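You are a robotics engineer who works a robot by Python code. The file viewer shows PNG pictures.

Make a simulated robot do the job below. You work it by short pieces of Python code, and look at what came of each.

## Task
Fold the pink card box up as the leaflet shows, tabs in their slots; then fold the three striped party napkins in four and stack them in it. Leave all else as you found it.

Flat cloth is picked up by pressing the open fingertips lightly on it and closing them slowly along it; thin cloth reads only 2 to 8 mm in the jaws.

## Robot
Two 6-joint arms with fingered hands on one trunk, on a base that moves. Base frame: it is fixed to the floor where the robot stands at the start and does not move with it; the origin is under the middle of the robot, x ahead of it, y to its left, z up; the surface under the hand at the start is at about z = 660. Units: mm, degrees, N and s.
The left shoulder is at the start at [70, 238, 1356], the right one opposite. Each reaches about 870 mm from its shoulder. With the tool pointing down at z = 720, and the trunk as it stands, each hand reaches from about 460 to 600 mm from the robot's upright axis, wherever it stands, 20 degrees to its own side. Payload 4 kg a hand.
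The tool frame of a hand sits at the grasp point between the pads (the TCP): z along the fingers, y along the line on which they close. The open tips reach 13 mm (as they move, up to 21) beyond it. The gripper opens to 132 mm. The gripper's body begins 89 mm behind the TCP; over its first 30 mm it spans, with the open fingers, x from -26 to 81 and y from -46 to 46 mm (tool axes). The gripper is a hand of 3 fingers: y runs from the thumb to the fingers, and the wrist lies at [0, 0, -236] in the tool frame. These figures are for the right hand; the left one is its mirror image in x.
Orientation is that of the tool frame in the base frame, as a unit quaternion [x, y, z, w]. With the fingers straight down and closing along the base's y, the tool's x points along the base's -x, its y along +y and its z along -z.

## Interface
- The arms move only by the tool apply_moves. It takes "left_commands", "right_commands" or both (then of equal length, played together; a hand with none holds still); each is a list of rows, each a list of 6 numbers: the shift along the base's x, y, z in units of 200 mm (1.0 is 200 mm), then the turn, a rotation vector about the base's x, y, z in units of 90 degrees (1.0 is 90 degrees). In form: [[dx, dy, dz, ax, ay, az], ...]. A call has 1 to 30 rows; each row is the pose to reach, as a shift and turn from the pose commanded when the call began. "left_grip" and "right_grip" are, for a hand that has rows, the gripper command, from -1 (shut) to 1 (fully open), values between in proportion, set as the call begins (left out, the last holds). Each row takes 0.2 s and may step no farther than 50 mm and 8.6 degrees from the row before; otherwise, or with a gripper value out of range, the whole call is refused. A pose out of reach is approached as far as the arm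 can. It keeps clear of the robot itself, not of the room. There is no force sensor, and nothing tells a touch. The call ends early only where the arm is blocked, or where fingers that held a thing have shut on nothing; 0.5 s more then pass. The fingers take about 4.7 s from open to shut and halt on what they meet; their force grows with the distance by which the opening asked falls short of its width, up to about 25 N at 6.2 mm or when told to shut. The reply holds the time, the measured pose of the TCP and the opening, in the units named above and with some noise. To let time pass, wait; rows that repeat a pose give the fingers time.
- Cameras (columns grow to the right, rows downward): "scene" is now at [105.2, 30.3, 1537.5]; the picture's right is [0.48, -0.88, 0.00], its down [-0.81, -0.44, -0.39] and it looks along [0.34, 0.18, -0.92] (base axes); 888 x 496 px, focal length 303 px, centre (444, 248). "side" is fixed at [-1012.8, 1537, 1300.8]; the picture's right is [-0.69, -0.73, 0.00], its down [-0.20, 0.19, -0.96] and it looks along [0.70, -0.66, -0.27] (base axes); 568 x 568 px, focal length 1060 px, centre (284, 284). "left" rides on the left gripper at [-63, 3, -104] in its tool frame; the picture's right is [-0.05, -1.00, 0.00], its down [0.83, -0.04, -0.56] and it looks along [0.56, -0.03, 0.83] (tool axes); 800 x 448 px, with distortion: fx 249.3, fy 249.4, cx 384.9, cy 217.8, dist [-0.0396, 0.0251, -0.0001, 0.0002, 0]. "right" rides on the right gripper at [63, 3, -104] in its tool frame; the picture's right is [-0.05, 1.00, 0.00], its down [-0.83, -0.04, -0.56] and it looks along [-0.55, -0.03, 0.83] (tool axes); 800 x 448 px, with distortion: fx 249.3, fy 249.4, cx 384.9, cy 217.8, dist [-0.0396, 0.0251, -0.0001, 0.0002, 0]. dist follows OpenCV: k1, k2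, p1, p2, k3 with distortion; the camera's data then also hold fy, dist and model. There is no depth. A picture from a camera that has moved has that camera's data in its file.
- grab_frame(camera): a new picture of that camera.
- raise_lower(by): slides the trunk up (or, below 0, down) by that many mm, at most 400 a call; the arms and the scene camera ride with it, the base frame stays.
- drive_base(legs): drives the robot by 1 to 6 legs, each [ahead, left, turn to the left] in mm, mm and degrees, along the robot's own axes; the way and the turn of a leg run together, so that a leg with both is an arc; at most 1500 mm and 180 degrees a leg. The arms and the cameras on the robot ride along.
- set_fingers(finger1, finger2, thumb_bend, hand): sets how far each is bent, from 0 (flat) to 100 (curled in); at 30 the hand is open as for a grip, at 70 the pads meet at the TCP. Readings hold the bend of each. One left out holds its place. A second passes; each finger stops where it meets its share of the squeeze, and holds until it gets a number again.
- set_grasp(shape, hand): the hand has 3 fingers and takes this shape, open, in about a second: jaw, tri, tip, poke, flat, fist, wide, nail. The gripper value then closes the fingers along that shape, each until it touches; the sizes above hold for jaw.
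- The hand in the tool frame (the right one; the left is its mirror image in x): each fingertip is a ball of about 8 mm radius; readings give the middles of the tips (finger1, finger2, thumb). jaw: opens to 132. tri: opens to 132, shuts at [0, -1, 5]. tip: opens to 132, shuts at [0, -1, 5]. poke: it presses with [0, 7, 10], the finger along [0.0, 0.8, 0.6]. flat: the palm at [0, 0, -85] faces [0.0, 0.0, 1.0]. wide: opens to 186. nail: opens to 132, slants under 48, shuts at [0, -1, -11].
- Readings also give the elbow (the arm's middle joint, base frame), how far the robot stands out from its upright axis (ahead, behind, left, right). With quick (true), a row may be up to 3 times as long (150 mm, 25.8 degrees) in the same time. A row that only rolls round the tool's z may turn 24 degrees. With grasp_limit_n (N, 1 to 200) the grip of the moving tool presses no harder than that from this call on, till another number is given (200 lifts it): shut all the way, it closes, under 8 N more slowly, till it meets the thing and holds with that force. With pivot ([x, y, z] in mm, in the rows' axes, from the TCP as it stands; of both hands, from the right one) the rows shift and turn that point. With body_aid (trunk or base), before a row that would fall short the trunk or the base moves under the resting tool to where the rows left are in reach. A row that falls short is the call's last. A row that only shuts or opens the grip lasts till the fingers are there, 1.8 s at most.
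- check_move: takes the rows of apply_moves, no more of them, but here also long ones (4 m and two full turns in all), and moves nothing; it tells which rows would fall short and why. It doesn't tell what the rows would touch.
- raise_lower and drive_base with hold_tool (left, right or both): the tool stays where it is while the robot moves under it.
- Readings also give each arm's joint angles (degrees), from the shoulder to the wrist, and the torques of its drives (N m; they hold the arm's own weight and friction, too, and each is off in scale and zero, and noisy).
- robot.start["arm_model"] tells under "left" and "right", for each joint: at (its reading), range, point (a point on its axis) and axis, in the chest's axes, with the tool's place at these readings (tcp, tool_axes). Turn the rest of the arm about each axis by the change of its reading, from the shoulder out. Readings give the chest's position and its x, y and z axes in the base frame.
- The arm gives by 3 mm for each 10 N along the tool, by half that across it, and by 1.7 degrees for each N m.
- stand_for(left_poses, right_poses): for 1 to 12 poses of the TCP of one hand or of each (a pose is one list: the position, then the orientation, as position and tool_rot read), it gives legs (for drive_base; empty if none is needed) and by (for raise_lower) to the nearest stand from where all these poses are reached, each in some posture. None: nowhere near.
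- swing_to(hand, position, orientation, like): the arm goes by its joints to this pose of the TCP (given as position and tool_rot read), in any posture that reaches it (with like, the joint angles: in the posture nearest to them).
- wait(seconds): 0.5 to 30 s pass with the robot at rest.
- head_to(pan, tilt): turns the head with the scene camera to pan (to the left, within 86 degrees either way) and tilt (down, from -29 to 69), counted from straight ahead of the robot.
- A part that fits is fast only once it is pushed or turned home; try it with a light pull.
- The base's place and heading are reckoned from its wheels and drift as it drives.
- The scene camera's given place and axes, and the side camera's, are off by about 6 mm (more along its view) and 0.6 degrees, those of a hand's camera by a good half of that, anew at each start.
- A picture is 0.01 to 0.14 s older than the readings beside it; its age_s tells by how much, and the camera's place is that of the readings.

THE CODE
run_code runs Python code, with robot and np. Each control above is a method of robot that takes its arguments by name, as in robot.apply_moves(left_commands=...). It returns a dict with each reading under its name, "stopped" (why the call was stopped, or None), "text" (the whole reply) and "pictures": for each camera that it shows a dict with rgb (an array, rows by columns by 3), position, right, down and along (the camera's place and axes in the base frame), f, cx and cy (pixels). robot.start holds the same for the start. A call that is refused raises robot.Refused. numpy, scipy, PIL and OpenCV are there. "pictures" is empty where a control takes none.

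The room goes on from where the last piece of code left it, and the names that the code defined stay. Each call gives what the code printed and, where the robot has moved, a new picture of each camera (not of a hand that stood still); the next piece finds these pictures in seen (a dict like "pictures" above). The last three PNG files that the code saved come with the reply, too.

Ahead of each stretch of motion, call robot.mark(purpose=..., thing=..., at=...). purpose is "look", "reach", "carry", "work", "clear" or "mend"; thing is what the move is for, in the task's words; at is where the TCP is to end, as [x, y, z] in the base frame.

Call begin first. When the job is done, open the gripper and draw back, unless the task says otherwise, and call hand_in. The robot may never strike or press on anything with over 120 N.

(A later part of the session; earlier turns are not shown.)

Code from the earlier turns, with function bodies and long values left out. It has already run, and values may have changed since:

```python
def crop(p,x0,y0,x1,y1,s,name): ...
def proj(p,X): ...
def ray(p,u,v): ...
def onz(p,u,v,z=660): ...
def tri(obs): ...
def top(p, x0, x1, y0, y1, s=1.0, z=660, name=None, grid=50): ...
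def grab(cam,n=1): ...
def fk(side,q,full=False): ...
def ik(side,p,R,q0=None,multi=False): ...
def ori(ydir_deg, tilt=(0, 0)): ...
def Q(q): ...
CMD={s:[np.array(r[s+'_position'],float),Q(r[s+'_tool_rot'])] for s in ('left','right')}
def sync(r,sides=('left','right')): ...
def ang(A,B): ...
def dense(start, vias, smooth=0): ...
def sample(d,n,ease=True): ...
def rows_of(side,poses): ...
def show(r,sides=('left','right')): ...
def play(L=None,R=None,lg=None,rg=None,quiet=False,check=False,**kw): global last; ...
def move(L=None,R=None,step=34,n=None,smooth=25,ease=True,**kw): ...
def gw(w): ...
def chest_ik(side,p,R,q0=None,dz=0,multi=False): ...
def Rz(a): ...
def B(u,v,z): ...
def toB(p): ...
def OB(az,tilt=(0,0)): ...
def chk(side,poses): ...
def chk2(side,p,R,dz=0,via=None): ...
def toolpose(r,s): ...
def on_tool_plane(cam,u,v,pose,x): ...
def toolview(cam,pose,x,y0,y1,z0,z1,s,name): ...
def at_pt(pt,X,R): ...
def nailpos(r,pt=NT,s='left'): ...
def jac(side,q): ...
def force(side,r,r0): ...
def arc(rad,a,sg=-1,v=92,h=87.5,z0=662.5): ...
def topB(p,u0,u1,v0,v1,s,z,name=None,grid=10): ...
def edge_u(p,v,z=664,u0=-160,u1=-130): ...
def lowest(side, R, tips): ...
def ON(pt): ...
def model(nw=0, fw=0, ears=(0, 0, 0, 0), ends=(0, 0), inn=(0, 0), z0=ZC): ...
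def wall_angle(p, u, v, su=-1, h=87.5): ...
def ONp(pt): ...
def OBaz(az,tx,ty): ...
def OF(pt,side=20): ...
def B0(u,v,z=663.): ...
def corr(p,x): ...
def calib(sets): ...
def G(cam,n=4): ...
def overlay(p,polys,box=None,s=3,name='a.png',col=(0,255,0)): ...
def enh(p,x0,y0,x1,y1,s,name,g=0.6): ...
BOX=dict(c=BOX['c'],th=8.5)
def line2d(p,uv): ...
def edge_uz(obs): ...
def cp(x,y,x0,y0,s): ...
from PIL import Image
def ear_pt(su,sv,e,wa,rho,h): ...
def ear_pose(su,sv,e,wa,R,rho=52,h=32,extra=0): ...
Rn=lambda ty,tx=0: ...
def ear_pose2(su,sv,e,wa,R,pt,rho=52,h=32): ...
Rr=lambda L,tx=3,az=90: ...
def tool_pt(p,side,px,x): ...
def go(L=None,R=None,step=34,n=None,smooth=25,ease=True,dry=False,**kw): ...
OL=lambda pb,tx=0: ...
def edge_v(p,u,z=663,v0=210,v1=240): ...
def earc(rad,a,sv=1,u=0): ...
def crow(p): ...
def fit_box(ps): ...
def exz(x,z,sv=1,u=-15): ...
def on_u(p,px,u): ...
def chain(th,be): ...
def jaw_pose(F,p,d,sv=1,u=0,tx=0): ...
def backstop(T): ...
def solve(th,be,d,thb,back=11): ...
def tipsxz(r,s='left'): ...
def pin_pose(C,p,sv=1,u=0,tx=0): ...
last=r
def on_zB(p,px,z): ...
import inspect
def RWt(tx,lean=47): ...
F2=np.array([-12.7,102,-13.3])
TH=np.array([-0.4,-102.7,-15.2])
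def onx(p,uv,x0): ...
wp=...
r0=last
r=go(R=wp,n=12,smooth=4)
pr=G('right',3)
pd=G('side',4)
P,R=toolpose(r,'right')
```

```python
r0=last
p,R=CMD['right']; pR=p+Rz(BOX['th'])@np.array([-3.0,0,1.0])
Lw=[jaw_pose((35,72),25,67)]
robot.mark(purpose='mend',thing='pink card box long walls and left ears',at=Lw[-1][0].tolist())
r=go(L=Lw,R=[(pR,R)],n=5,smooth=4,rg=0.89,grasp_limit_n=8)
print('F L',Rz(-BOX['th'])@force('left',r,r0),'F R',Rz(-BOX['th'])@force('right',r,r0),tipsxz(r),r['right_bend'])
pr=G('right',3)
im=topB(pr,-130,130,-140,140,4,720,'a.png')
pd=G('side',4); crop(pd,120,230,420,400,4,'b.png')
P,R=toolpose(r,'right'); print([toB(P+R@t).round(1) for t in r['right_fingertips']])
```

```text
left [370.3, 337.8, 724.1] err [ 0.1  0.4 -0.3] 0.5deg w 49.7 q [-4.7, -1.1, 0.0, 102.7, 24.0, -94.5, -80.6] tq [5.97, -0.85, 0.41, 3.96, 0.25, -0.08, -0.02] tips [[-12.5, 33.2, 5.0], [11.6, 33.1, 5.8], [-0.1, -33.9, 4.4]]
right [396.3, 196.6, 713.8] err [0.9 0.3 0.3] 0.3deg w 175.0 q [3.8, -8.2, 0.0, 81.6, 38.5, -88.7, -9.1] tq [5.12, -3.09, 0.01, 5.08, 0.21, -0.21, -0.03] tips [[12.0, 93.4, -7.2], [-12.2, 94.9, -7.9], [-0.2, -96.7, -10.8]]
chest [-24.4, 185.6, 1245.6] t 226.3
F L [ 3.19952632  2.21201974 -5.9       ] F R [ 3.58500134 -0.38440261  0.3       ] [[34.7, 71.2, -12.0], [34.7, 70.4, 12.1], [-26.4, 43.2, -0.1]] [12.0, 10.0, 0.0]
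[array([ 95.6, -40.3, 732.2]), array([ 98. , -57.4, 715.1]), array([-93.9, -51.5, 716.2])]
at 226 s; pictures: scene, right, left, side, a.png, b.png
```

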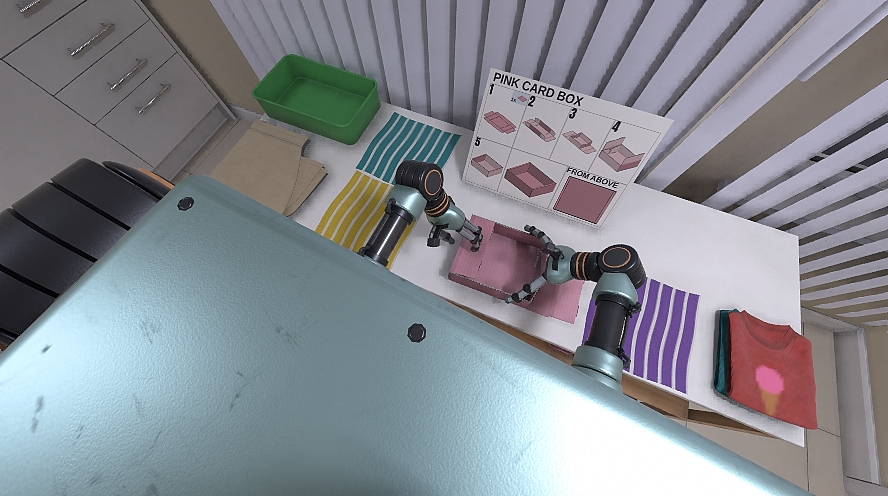

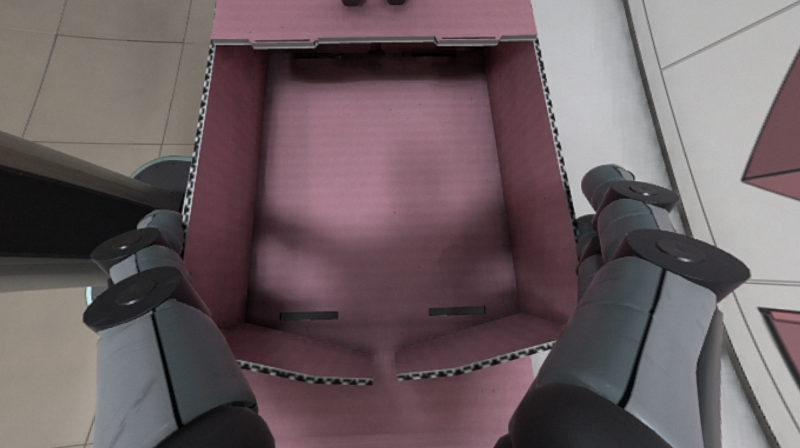

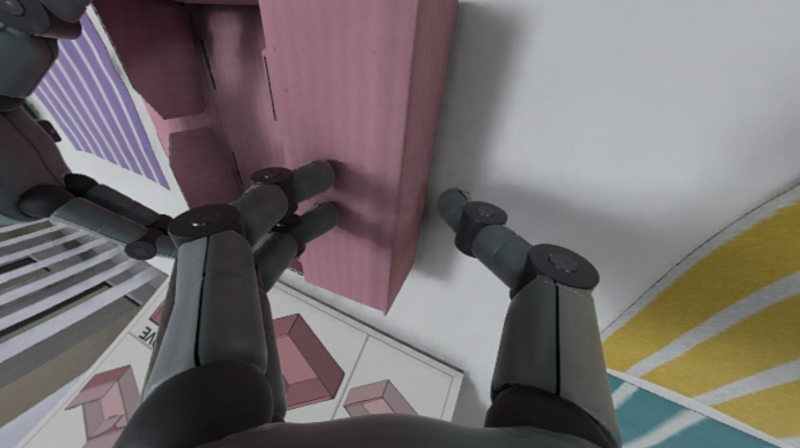

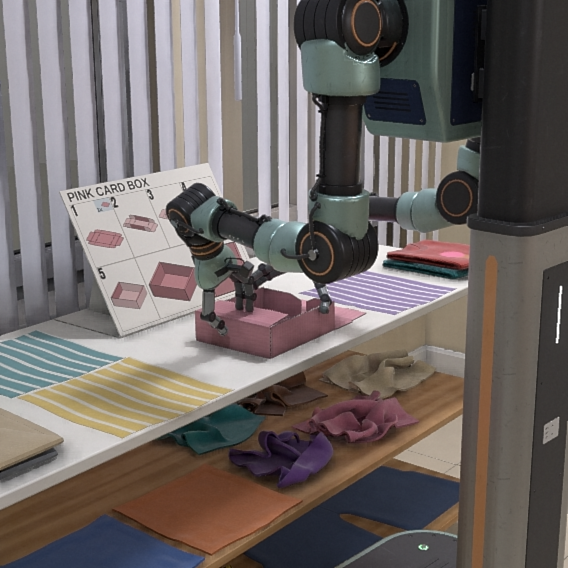

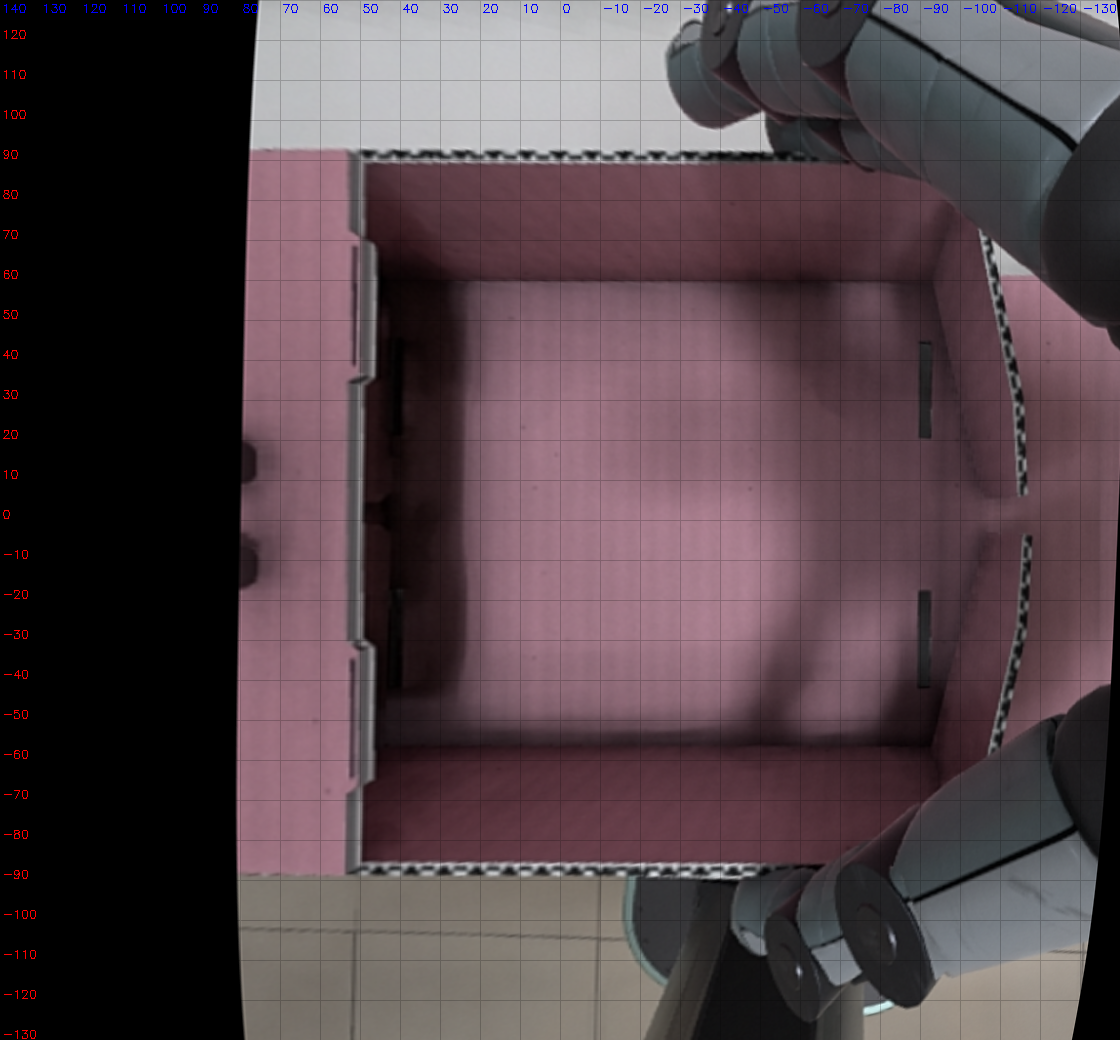

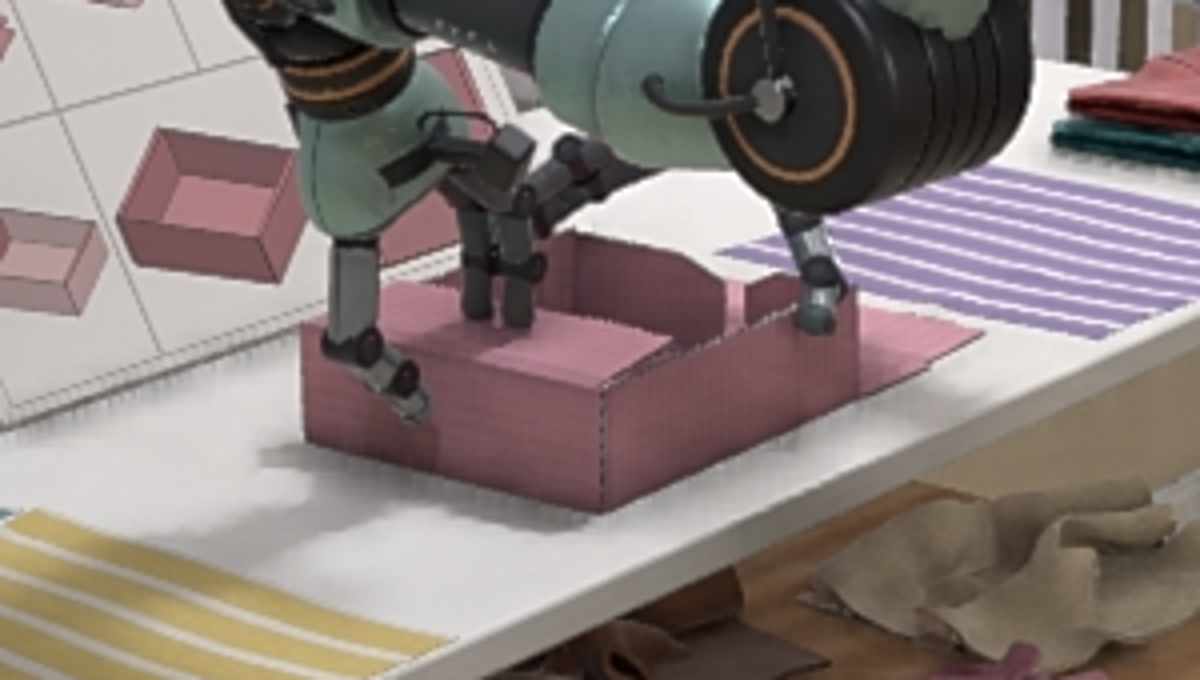

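```python
im=topB(pr,-110,110,-130,130,4,663,None); Image.fromarray(np.clip(255*(im/255.)**0.6,0,255).astype(np.uint8)).save('a.png')
pl=G('left',3)
overlay(pl,model(90,90,ears=(88,80,88,80),ends=(88,0),inn=(85,0)),None,1.6,'b.png')
im=topB(pl,-110,110,-130,130,4,663,'c.png')
```

```text
at 226 s; pictures: a.png, b.png, c.png
```

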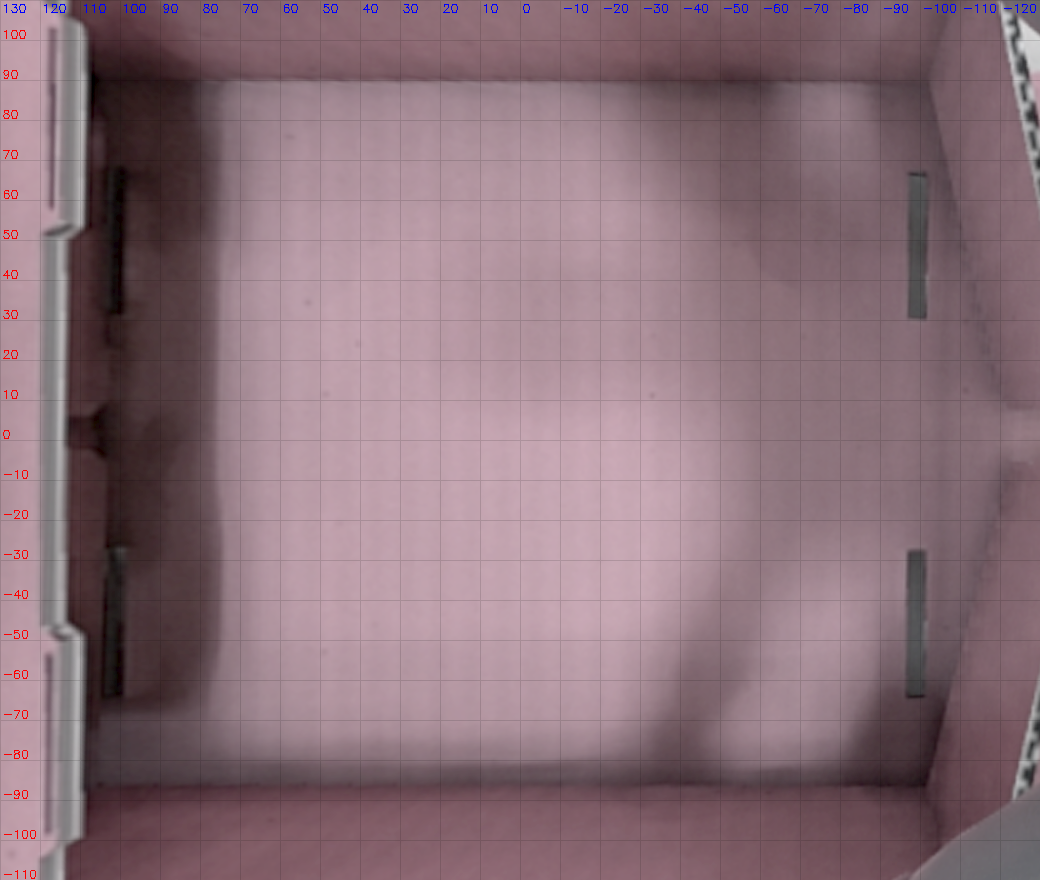

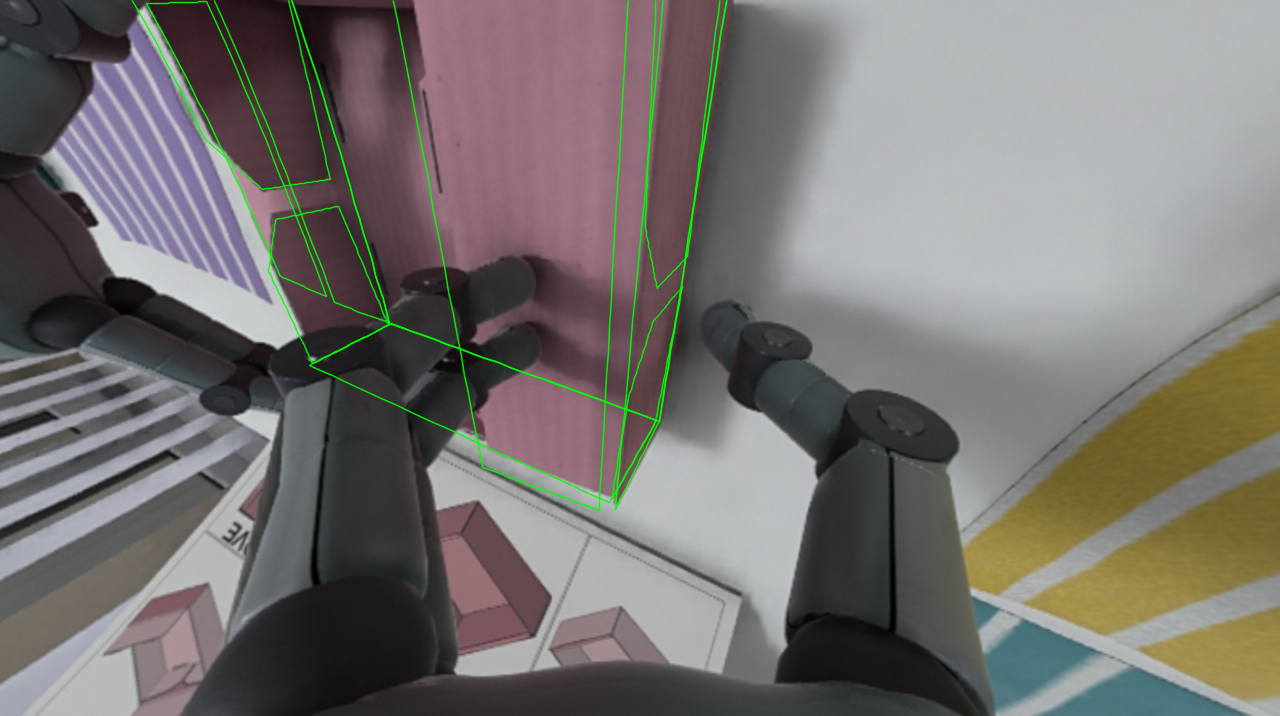

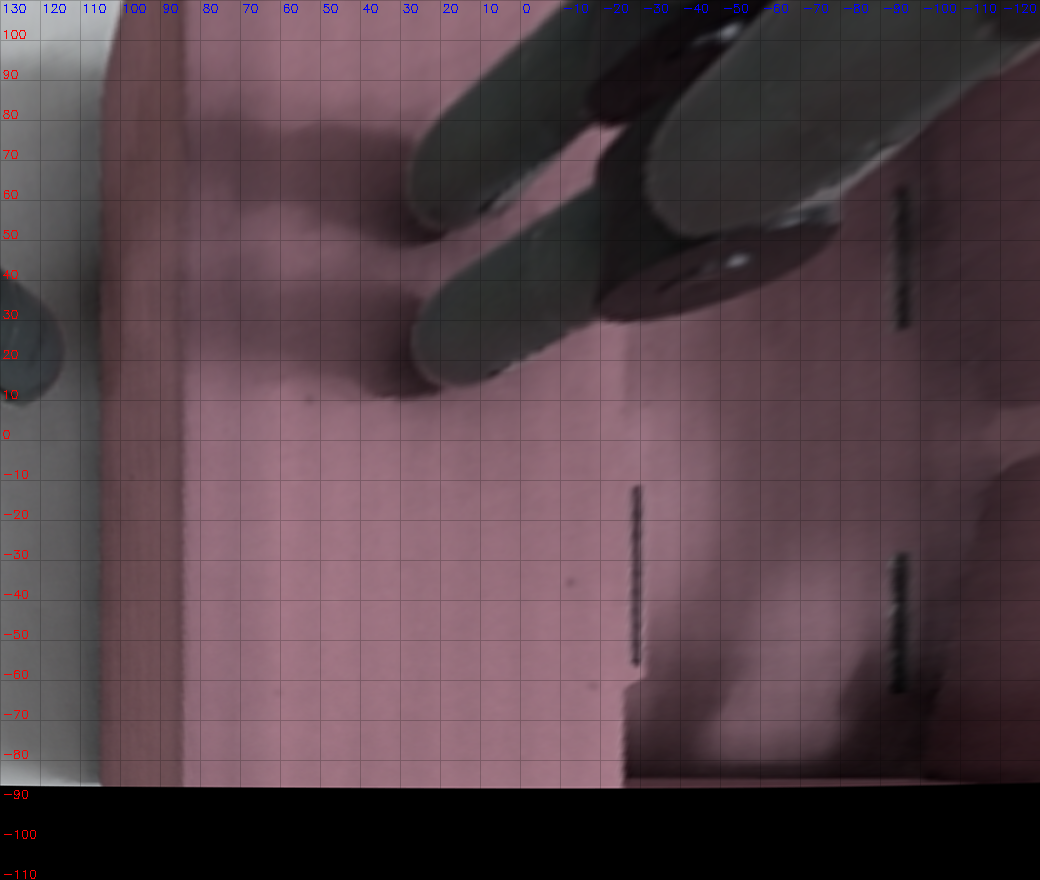

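```python
BOX['c']=B(1.5,1.3,0)[:2]
print(tipsxz(last))
Lw=[jaw_pose((38.5,66),24.5,63),jaw_pose((39.5,57),23,58),jaw_pose((38,48),22,54)]
r0=last
robot.mark(purpose='work',thing='pink card box left inner wall',at=Lw[-1][0].tolist())
r=go(L=Lw,n=5,smooth=4,lg=gw(37))
show(r,['right'])
print('F L',Rz(-BOX['th'])@force('left',r,r0),'F R',Rz(-BOX['th'])@force('right',r,r0),tipsxz(r),r['left_bend'])
pr=G('right',3); pl=G('left',3)
Image.fromarray(np.vstack([pr['rgb'],pl['rgb']])).resize((1200,1344),Image.BICUBIC).save('a.png')
pd=G('side',4); crop(pd,120,230,420,400,4,'b.png')
```

```text
[[36.0, 71.2, -13.5], [36.0, 70.4, 10.6], [-25.1, 43.2, -1.6]]
left [373.2, 330.8, 706.0] err [0.4 0.3 1.4] 0.7deg w 37.3 q [-4.1, -4.3, 0.0, 99.5, 18.1, -92.4, -82.5] tq [5.03, -0.96, 0.47, 2.42, -0.2, -0.05, -0.03] tips [[-11.4, 27.0, 4.7], [12.2, 27.2, 5.6], [0.0, -27.0, 4.2]]
chest [-25.3, 185.4, 1245.7] t 227.7
right [395.5, 196.6, 713.7] err [0.1 0.3 0.2] 0.3deg w 175.0 q [3.7, -8.2, 0.0, 81.5, 38.5, -88.7, -9.1] tq [5.72, -2.58, -0.04, 4.76, 0.31, -0.05, -0.04] tips [[11.8, 93.7, -8.4], [-12.1, 95.6, -8.3], [-0.2, -96.7, -10.8]]
chest [-25.3, 185.4, 1245.7] t 227.7
F L [-1.10514823  1.29562626  5.2       ] F R [-1.23443128  0.50614168  1.        ] [[37.8, 49.5, -10.9], [38.3, 48.9, 12.7], [-12.3, 29.2, 0.4]] [59.0, 58.0, 58.0]
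at 228 s; pictures: scene, left, side, a.png, b.png
```

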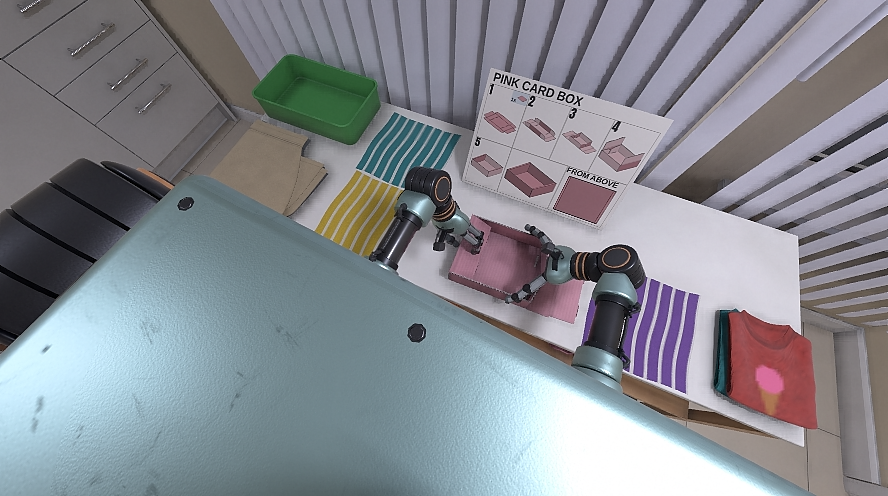

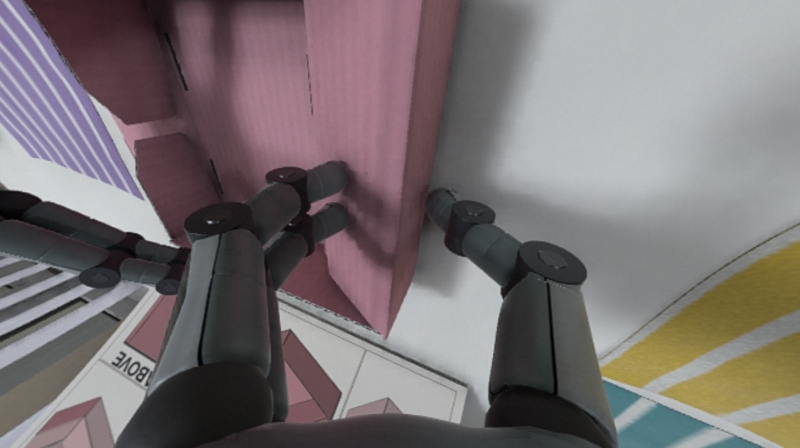

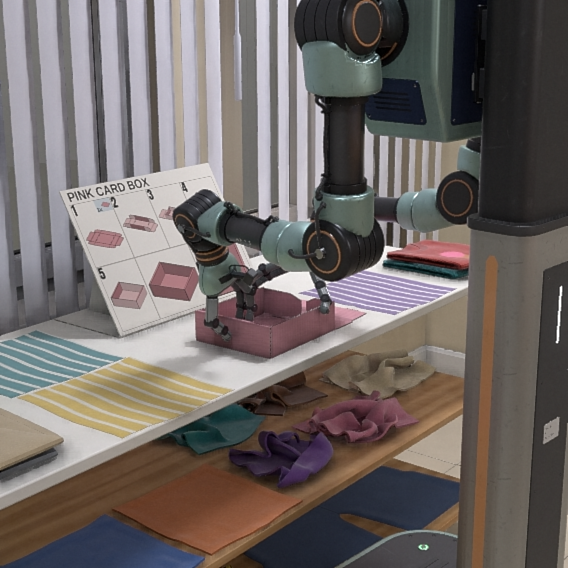

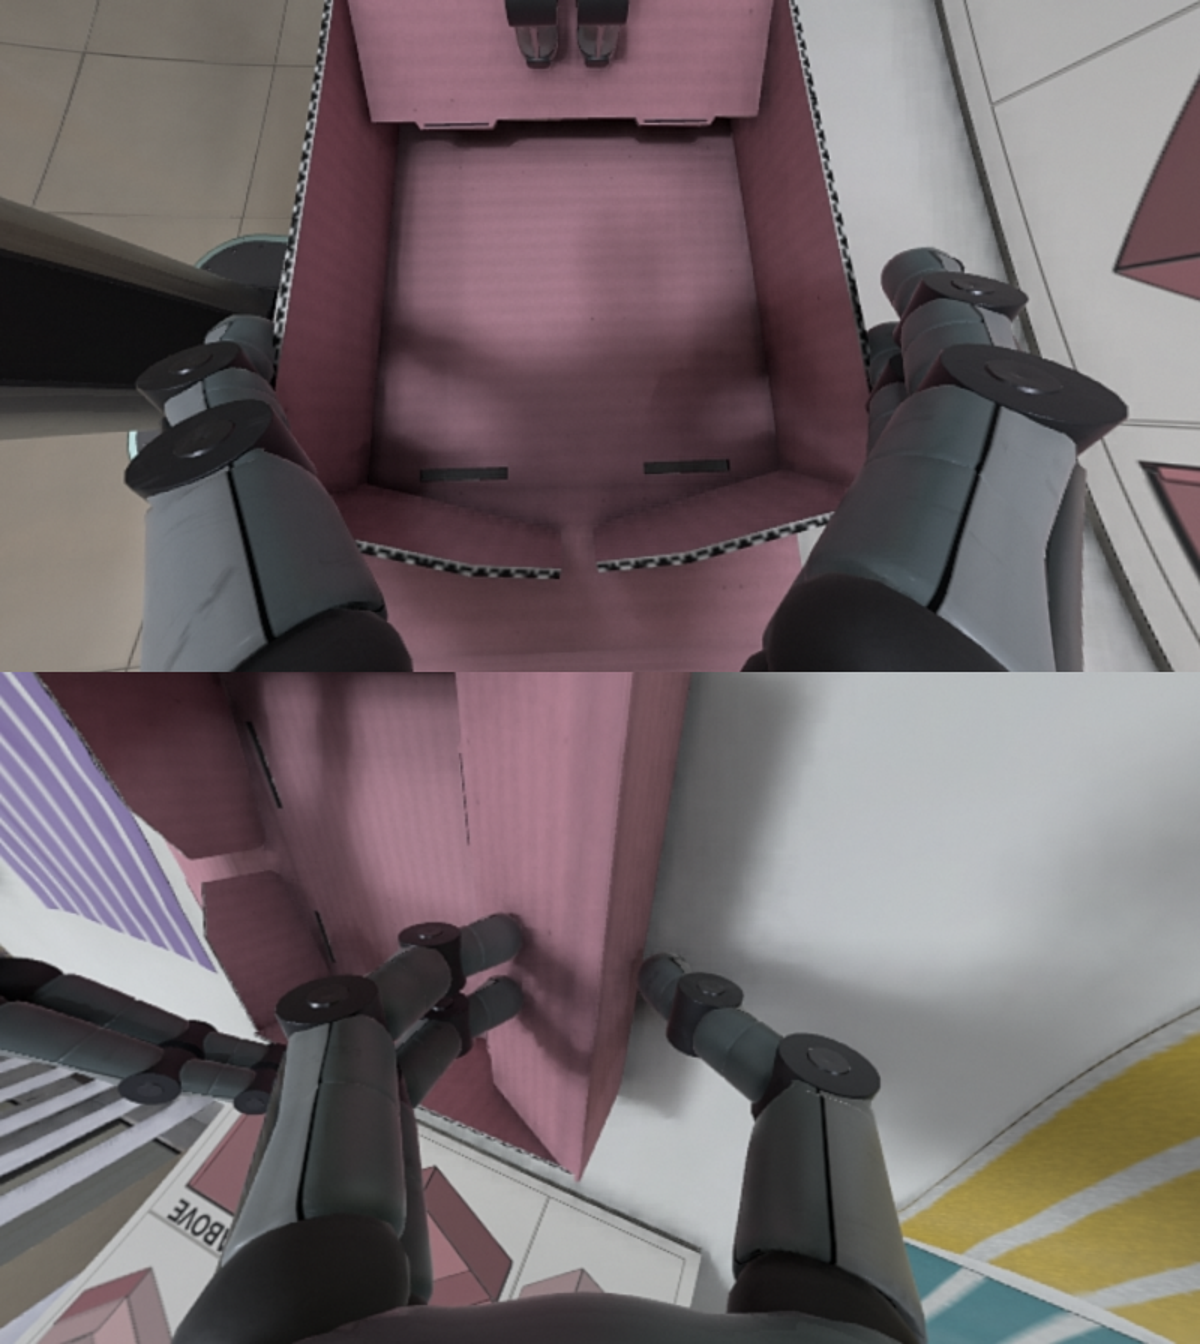

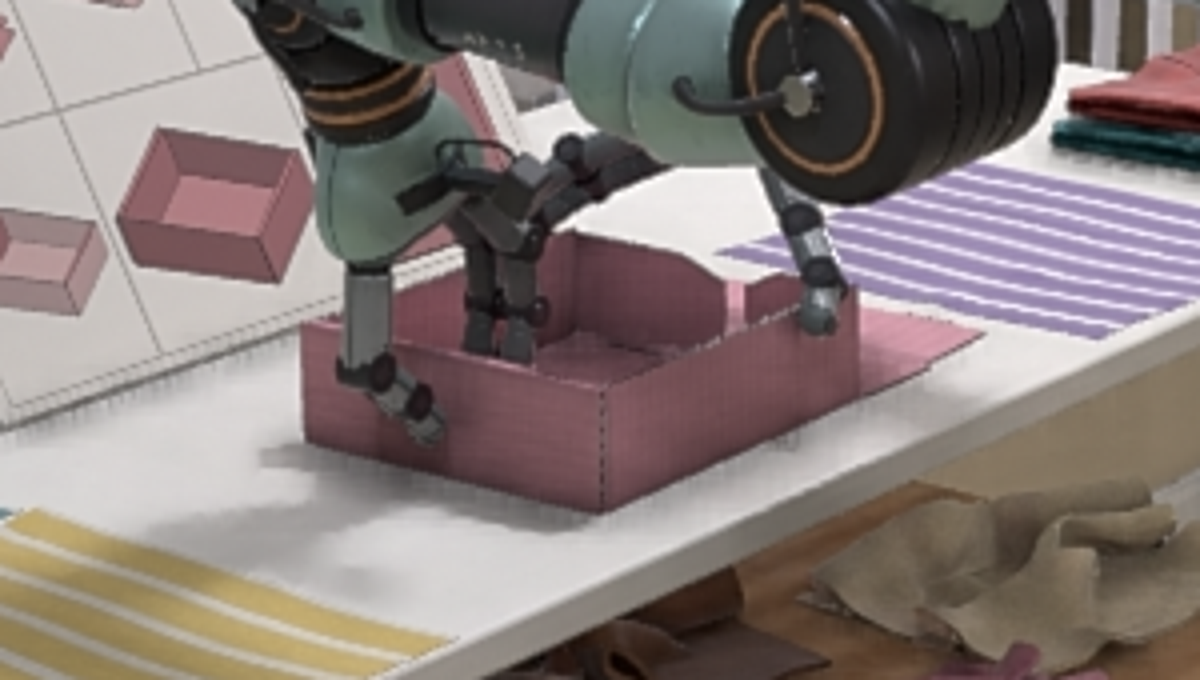

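```python
Lw=[jaw_pose((34,41),21,48),jaw_pose((27,34.5),20,41),jaw_pose((20.5,31),19,34),jaw_pose((14.5,30),18,26.5)]
r0=last
robot.mark(purpose='work',thing='pink card box left inner wall, tabs into slots',at=Lw[-1][0].tolist())
r=go(L=Lw,n=6,smooth=4,lg=-1,grasp_limit_n=20)
show(r,['right'])
print('F L',Rz(-BOX['th'])@force('left',r,r0),'F R',Rz(-BOX['th'])@force('right',r,r0),tipsxz(r),r['left_bend'])
print(r['text'][:300])
pr=G('right',3); pl=G('left',3)
Image.fromarray(np.vstack([pr['rgb'],pl['rgb']])).resize((1200,1344),Image.BICUBIC).save('a.png')
pd=G('side',4); crop(pd,120,230,420,400,4,'b.png')
```

```text
left [371.1, 340.0, 692.0] err [ 0.  -1.1 -0.7] 0.5deg w 24.3 q [-3.8, -5.2, 0.0, 97.7, 13.2, -91.9, -83.1] tq [6.8, 0.79, 0.44, 3.72, -0.3, -0.31, 0.0] tips [[-12.0, 23.1, 5.1], [12.3, 23.3, 3.6], [-0.2, -11.7, 2.2]]
chest [-24.6, 185.3, 1245.6] t 229.4
right [395.4, 197.0, 713.6] err [0.  0.7 0.1] 0.3deg w 175.0 q [3.7, -8.2, 0.0, 81.7, 38.5, -88.7, -9.1] tq [5.54, -1.84, -0.1, 5.45, 0.01, 0.16, 0.01] tips [[11.8, 93.7, -8.4], [-12.1, 95.6, -8.3], [-0.2, -96.7, -10.8]]
chest [-24.6, 185.3, 1245.6] t 229.4
F L [-0.61409452 -3.75005172 -4.6       ] F R [ 0.60310398  1.82654471 -0.9       ] [[25.2, 32.0, -12.1], [24.8, 33.4, 12.2], [-8.8, 23.7, -0.4]] [61.0, 61.0, 66.0]
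clock: 229.4
left_position: [371.1, 340.0, 692.0]
left_tool_rot: [0.984, 0.082, 0.012, 0.16]
left_width: 24.3
left_shape: jaw
left_bend: [61.0, 61.0, 66.0]
left_fingertips: [[-12.0, 23.1, 5.1], [12.3, 23.3, 3.6], [-0.2, -11.7, 2.2]]
left_joint angles: [-3.8, -5.2, 0.0, 97.7, 13.2, -91.9, -83.1]
left
at 229 s; pictures: scene, left, side, a.png, b.png
```

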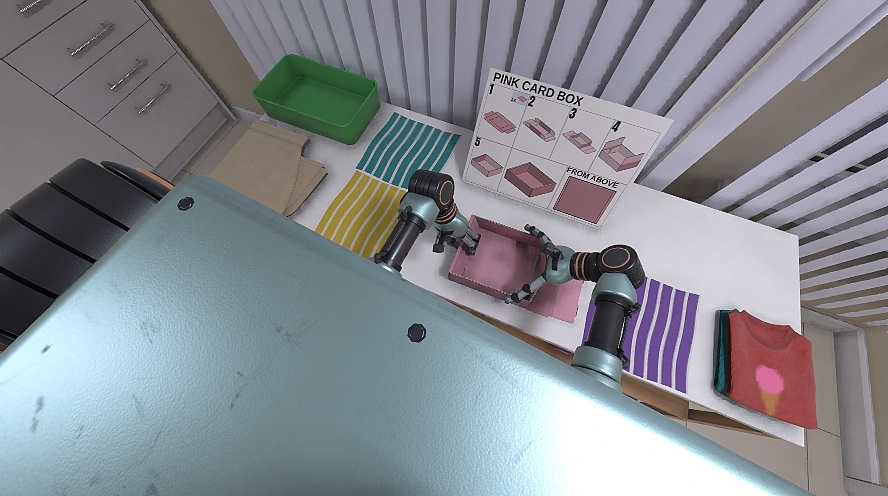

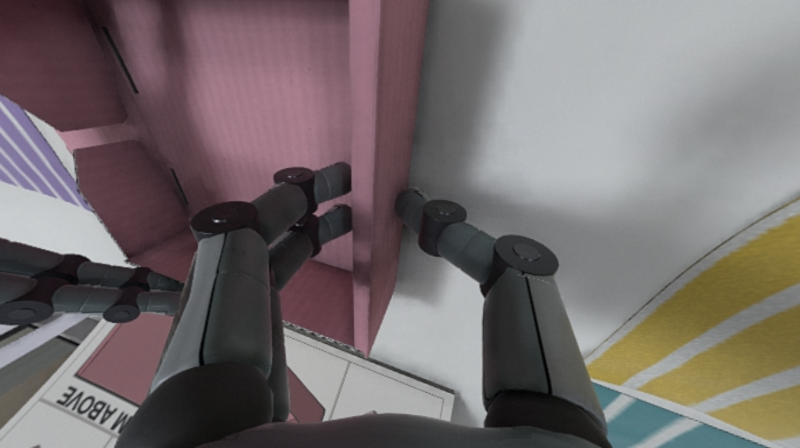

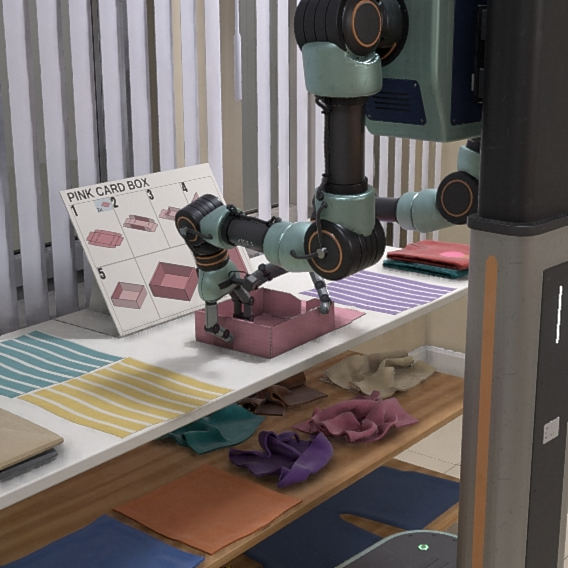

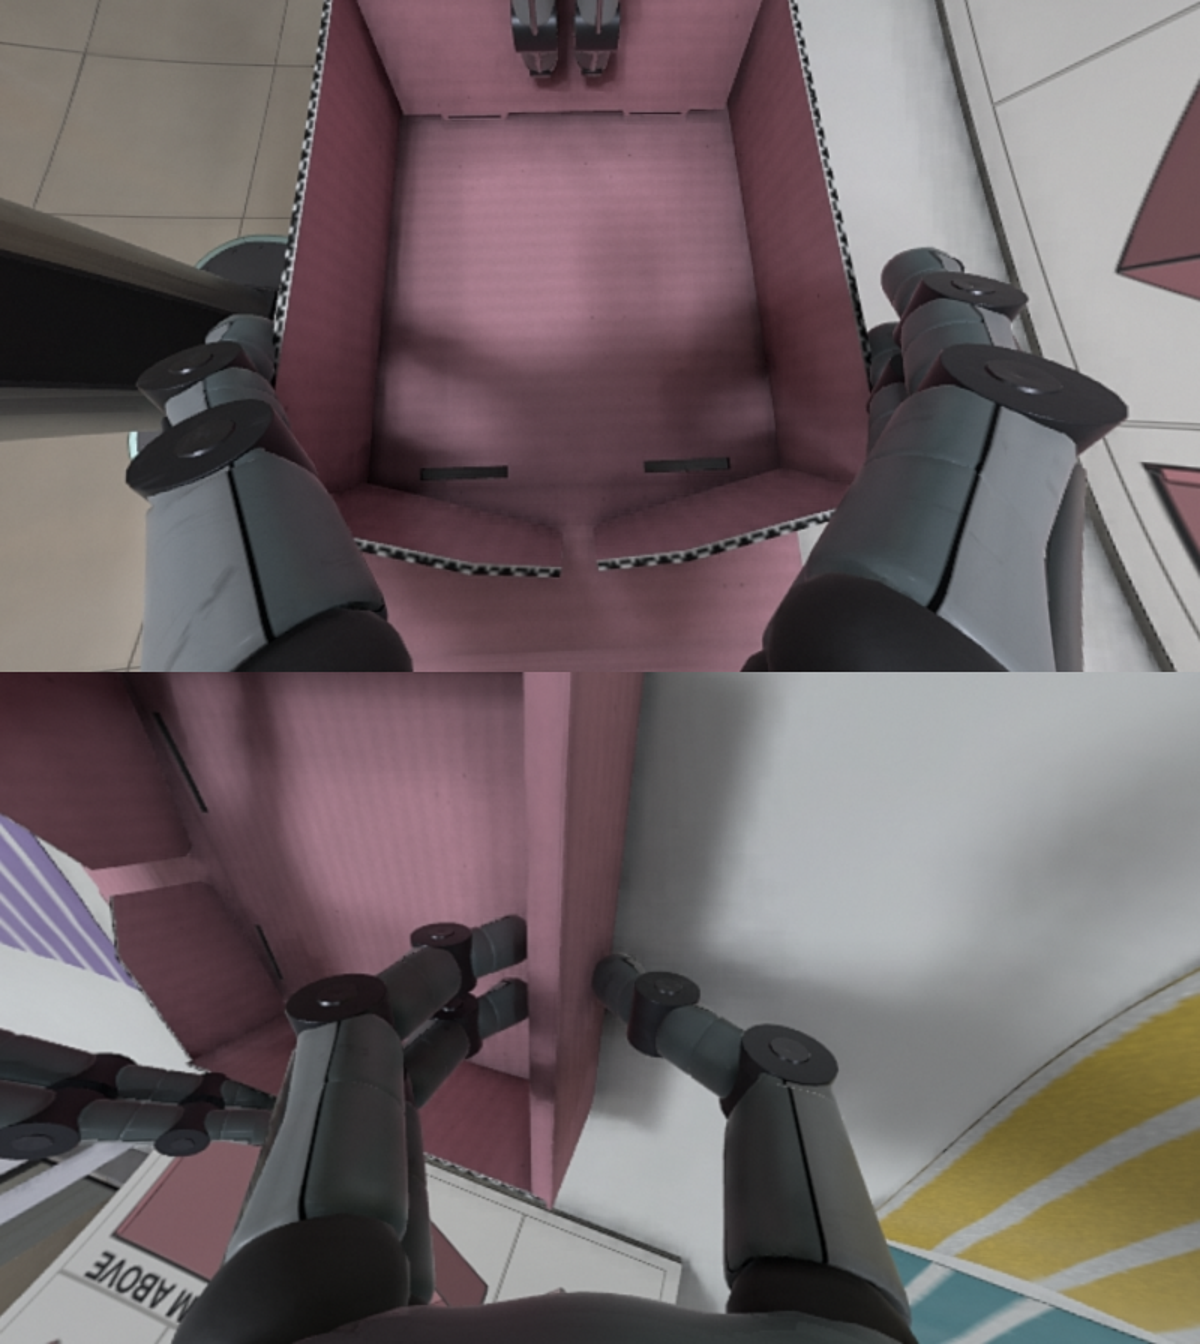

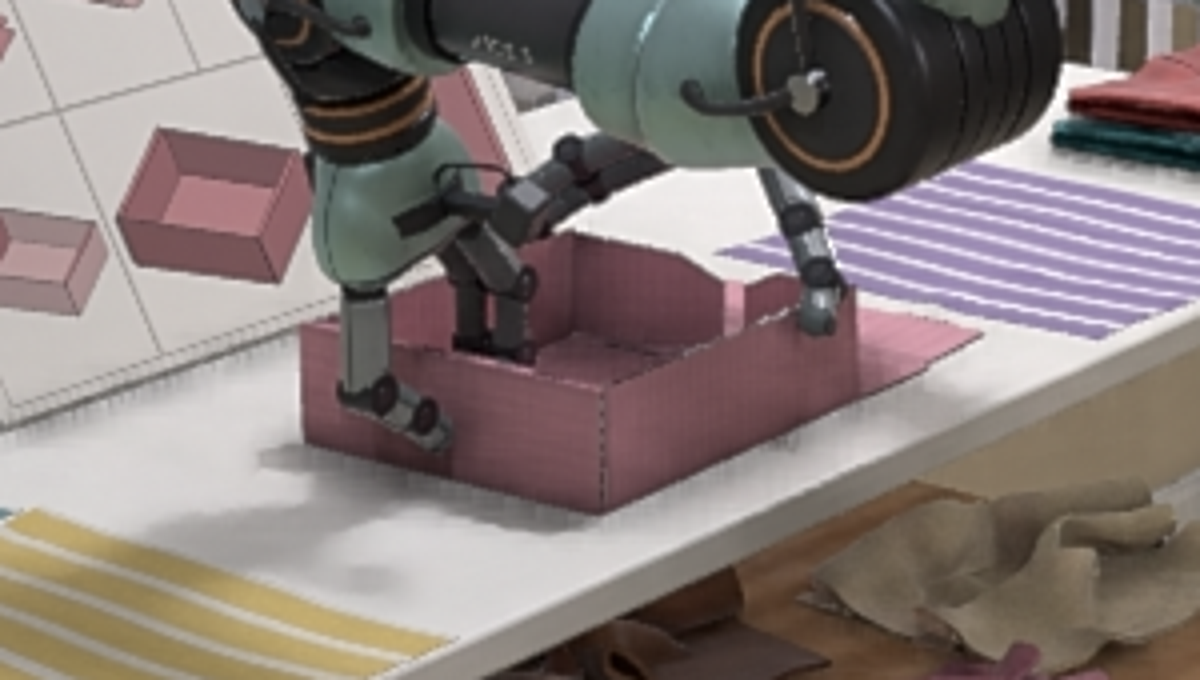

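```python
g=robot.grab_frame(camera='right'); print(g['text'][:900])
pr=G('right',4); crop(pr,220,0,540,130,4,'a.png')
```

```text
taken
at 229 s; pictures: a.png
```

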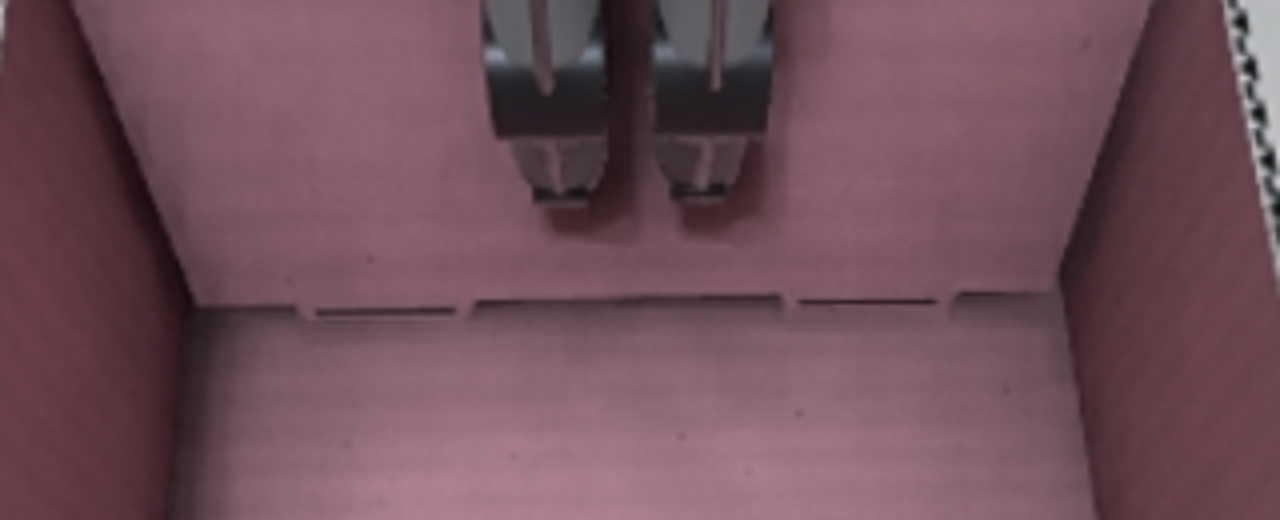

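```python
for px in [(220+385/4,319/4),(220+868/4,308/4),(220+197/4,305/4),(220+1057/4,291/4)]:
    print([ (lambda X:(round(102.5-X[1],1),round(X[2]-662.5,1),round(X[0],1)))(toB(onz(pr,px[0],px[1],z))) for z in (663,666,669)])
print(toB(pr['position']))
pl=G('left',4); crop(pl,300,100,480,400,3.5,'a.png')
pd=G('side',6); crop(pd,185,280,300,365,9,'b.png')
```

```text
[(np.float64(25.0), np.float64(0.5), np.float64(-48.6)), (np.float64(27.7), np.float64(3.5), np.float64(-47.7)), (np.float64(30.5), np.float64(6.5), np.float64(-46.9))]
[(np.float64(25.0), np.float64(0.5), np.float64(48.3)), (np.float64(27.7), np.float64(3.5), np.float64(47.4)), (np.float64(30.5), np.float64(6.5), np.float64(46.5))]
[(np.float64(20.3), np.float64(0.5), np.float64(-86.4)), (np.float64(23.2), np.float64(3.5), np.float64(-84.9)), (np.float64(26.0), np.float64(6.5), np.float64(-83.3))]
[(np.float64(21.6), np.float64(0.5), np.float64(87.3)), (np.float64(24.4), np.float64(3.5), np.float64(85.7)), (np.float64(27.2), np.float64(6.5), np.float64(84.1))]
[-7.72209765e-01 -7.61699272e+01  8.30300000e+02]
at 229 s; pictures: a.png, b.png
```

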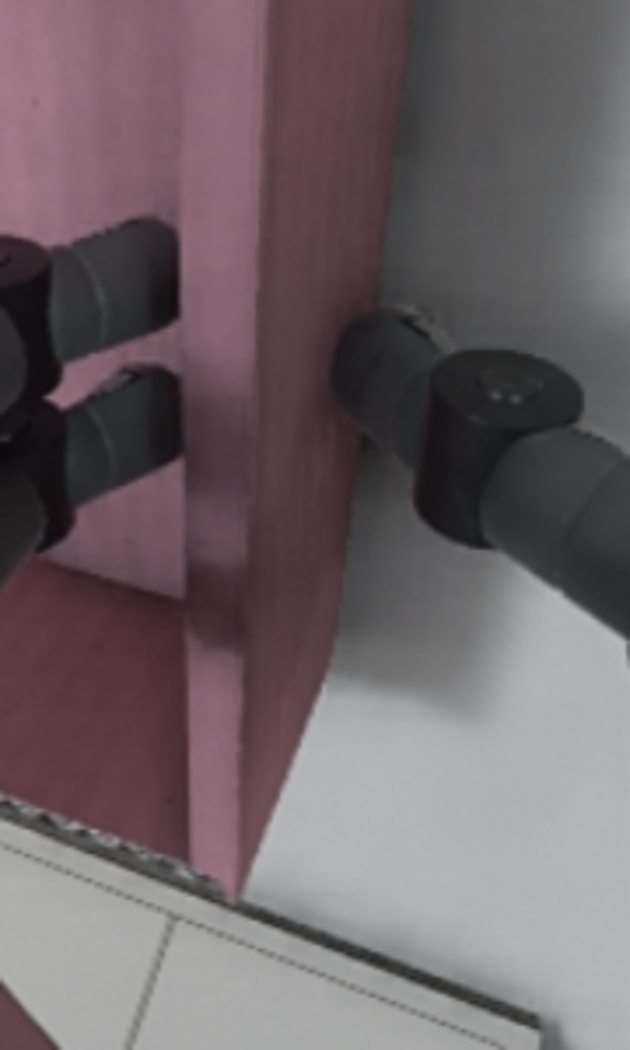

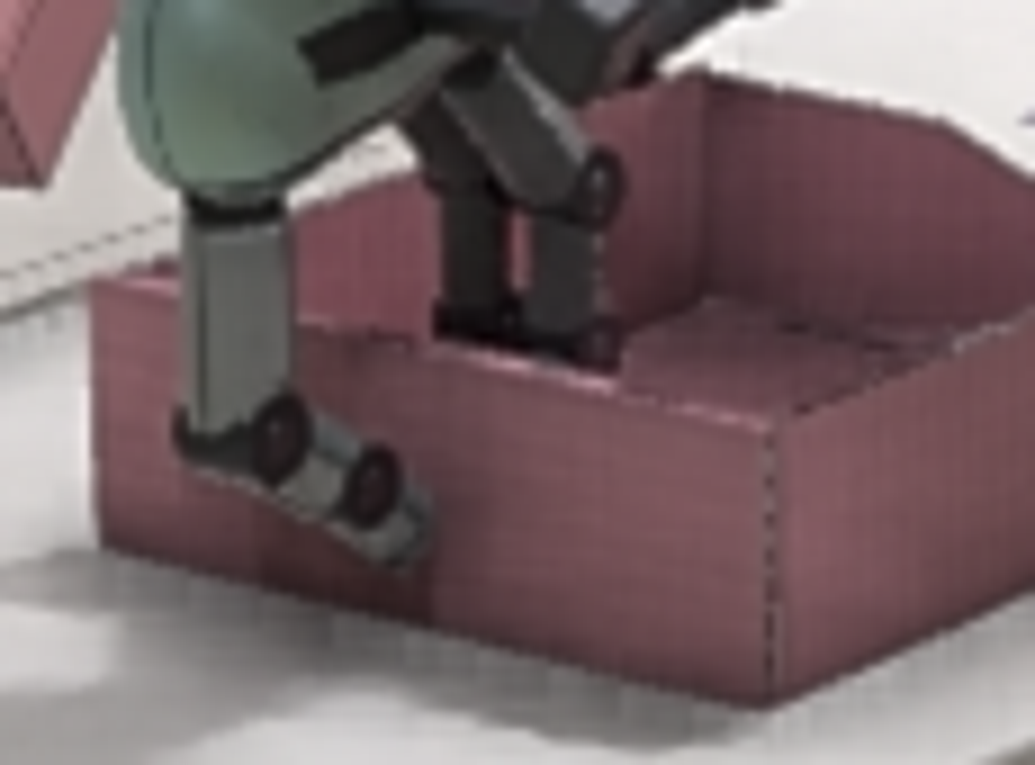

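```python
print(toB(CMD['left'][0]))
Lw=[pin_pose((2.3,14),16.5)]
r0=last
robot.mark(purpose='work',thing='pink card box left inner wall, tabs into slots',at=Lw[-1][0].tolist())
r=go(L=Lw,n=6,smooth=4,lg=-1,grasp_limit_n=200)
print('F L',Rz(-BOX['th'])@force('left',r,r0),'F R',Rz(-BOX['th'])@force('right',r,r0),tipsxz(r),r['left_bend'])
print(r['text'][:100])
pr=G('right',4); crop(pr,220,0,540,130,4,'a.png')
```

```text
[1.77817226e-14 1.01992075e+02 6.92685279e+02]
left [373.1, 340.0, 689.9] err [ 1.9 -0.6  9.1] 1.0deg w 22.4 q [-3.4, -6.0, 0.0, 97.0, 11.3, -91.2, -83.5] tq [-0.8, 1.37, 0.47, -0.6, -1.11, 0.11, -0.04] tips [[-11.7, 20.5, 4.0], [12.2, 20.9, 3.7], [0.7, -10.2, 0.7]]
chest [-26.9, 184.9, 1245.8] t 231.2
F L [ 3.5653944   0.73345944 13.7       ] F R [ 1.21654762  0.00344656 -0.7       ] [[22.7, 29.6, -9.9], [23.0, 30.2, 14.0], [-7.6, 23.7, 2.5]] [62.0, 62.0, 67.0]
clock: 231.2
left_position: [373.1, 340.0, 689.9]
left_tool_rot: [0.985, 0.08, 0.016, 0.15]
left_wid
at 231 s; pictures: scene, side, a.png
```

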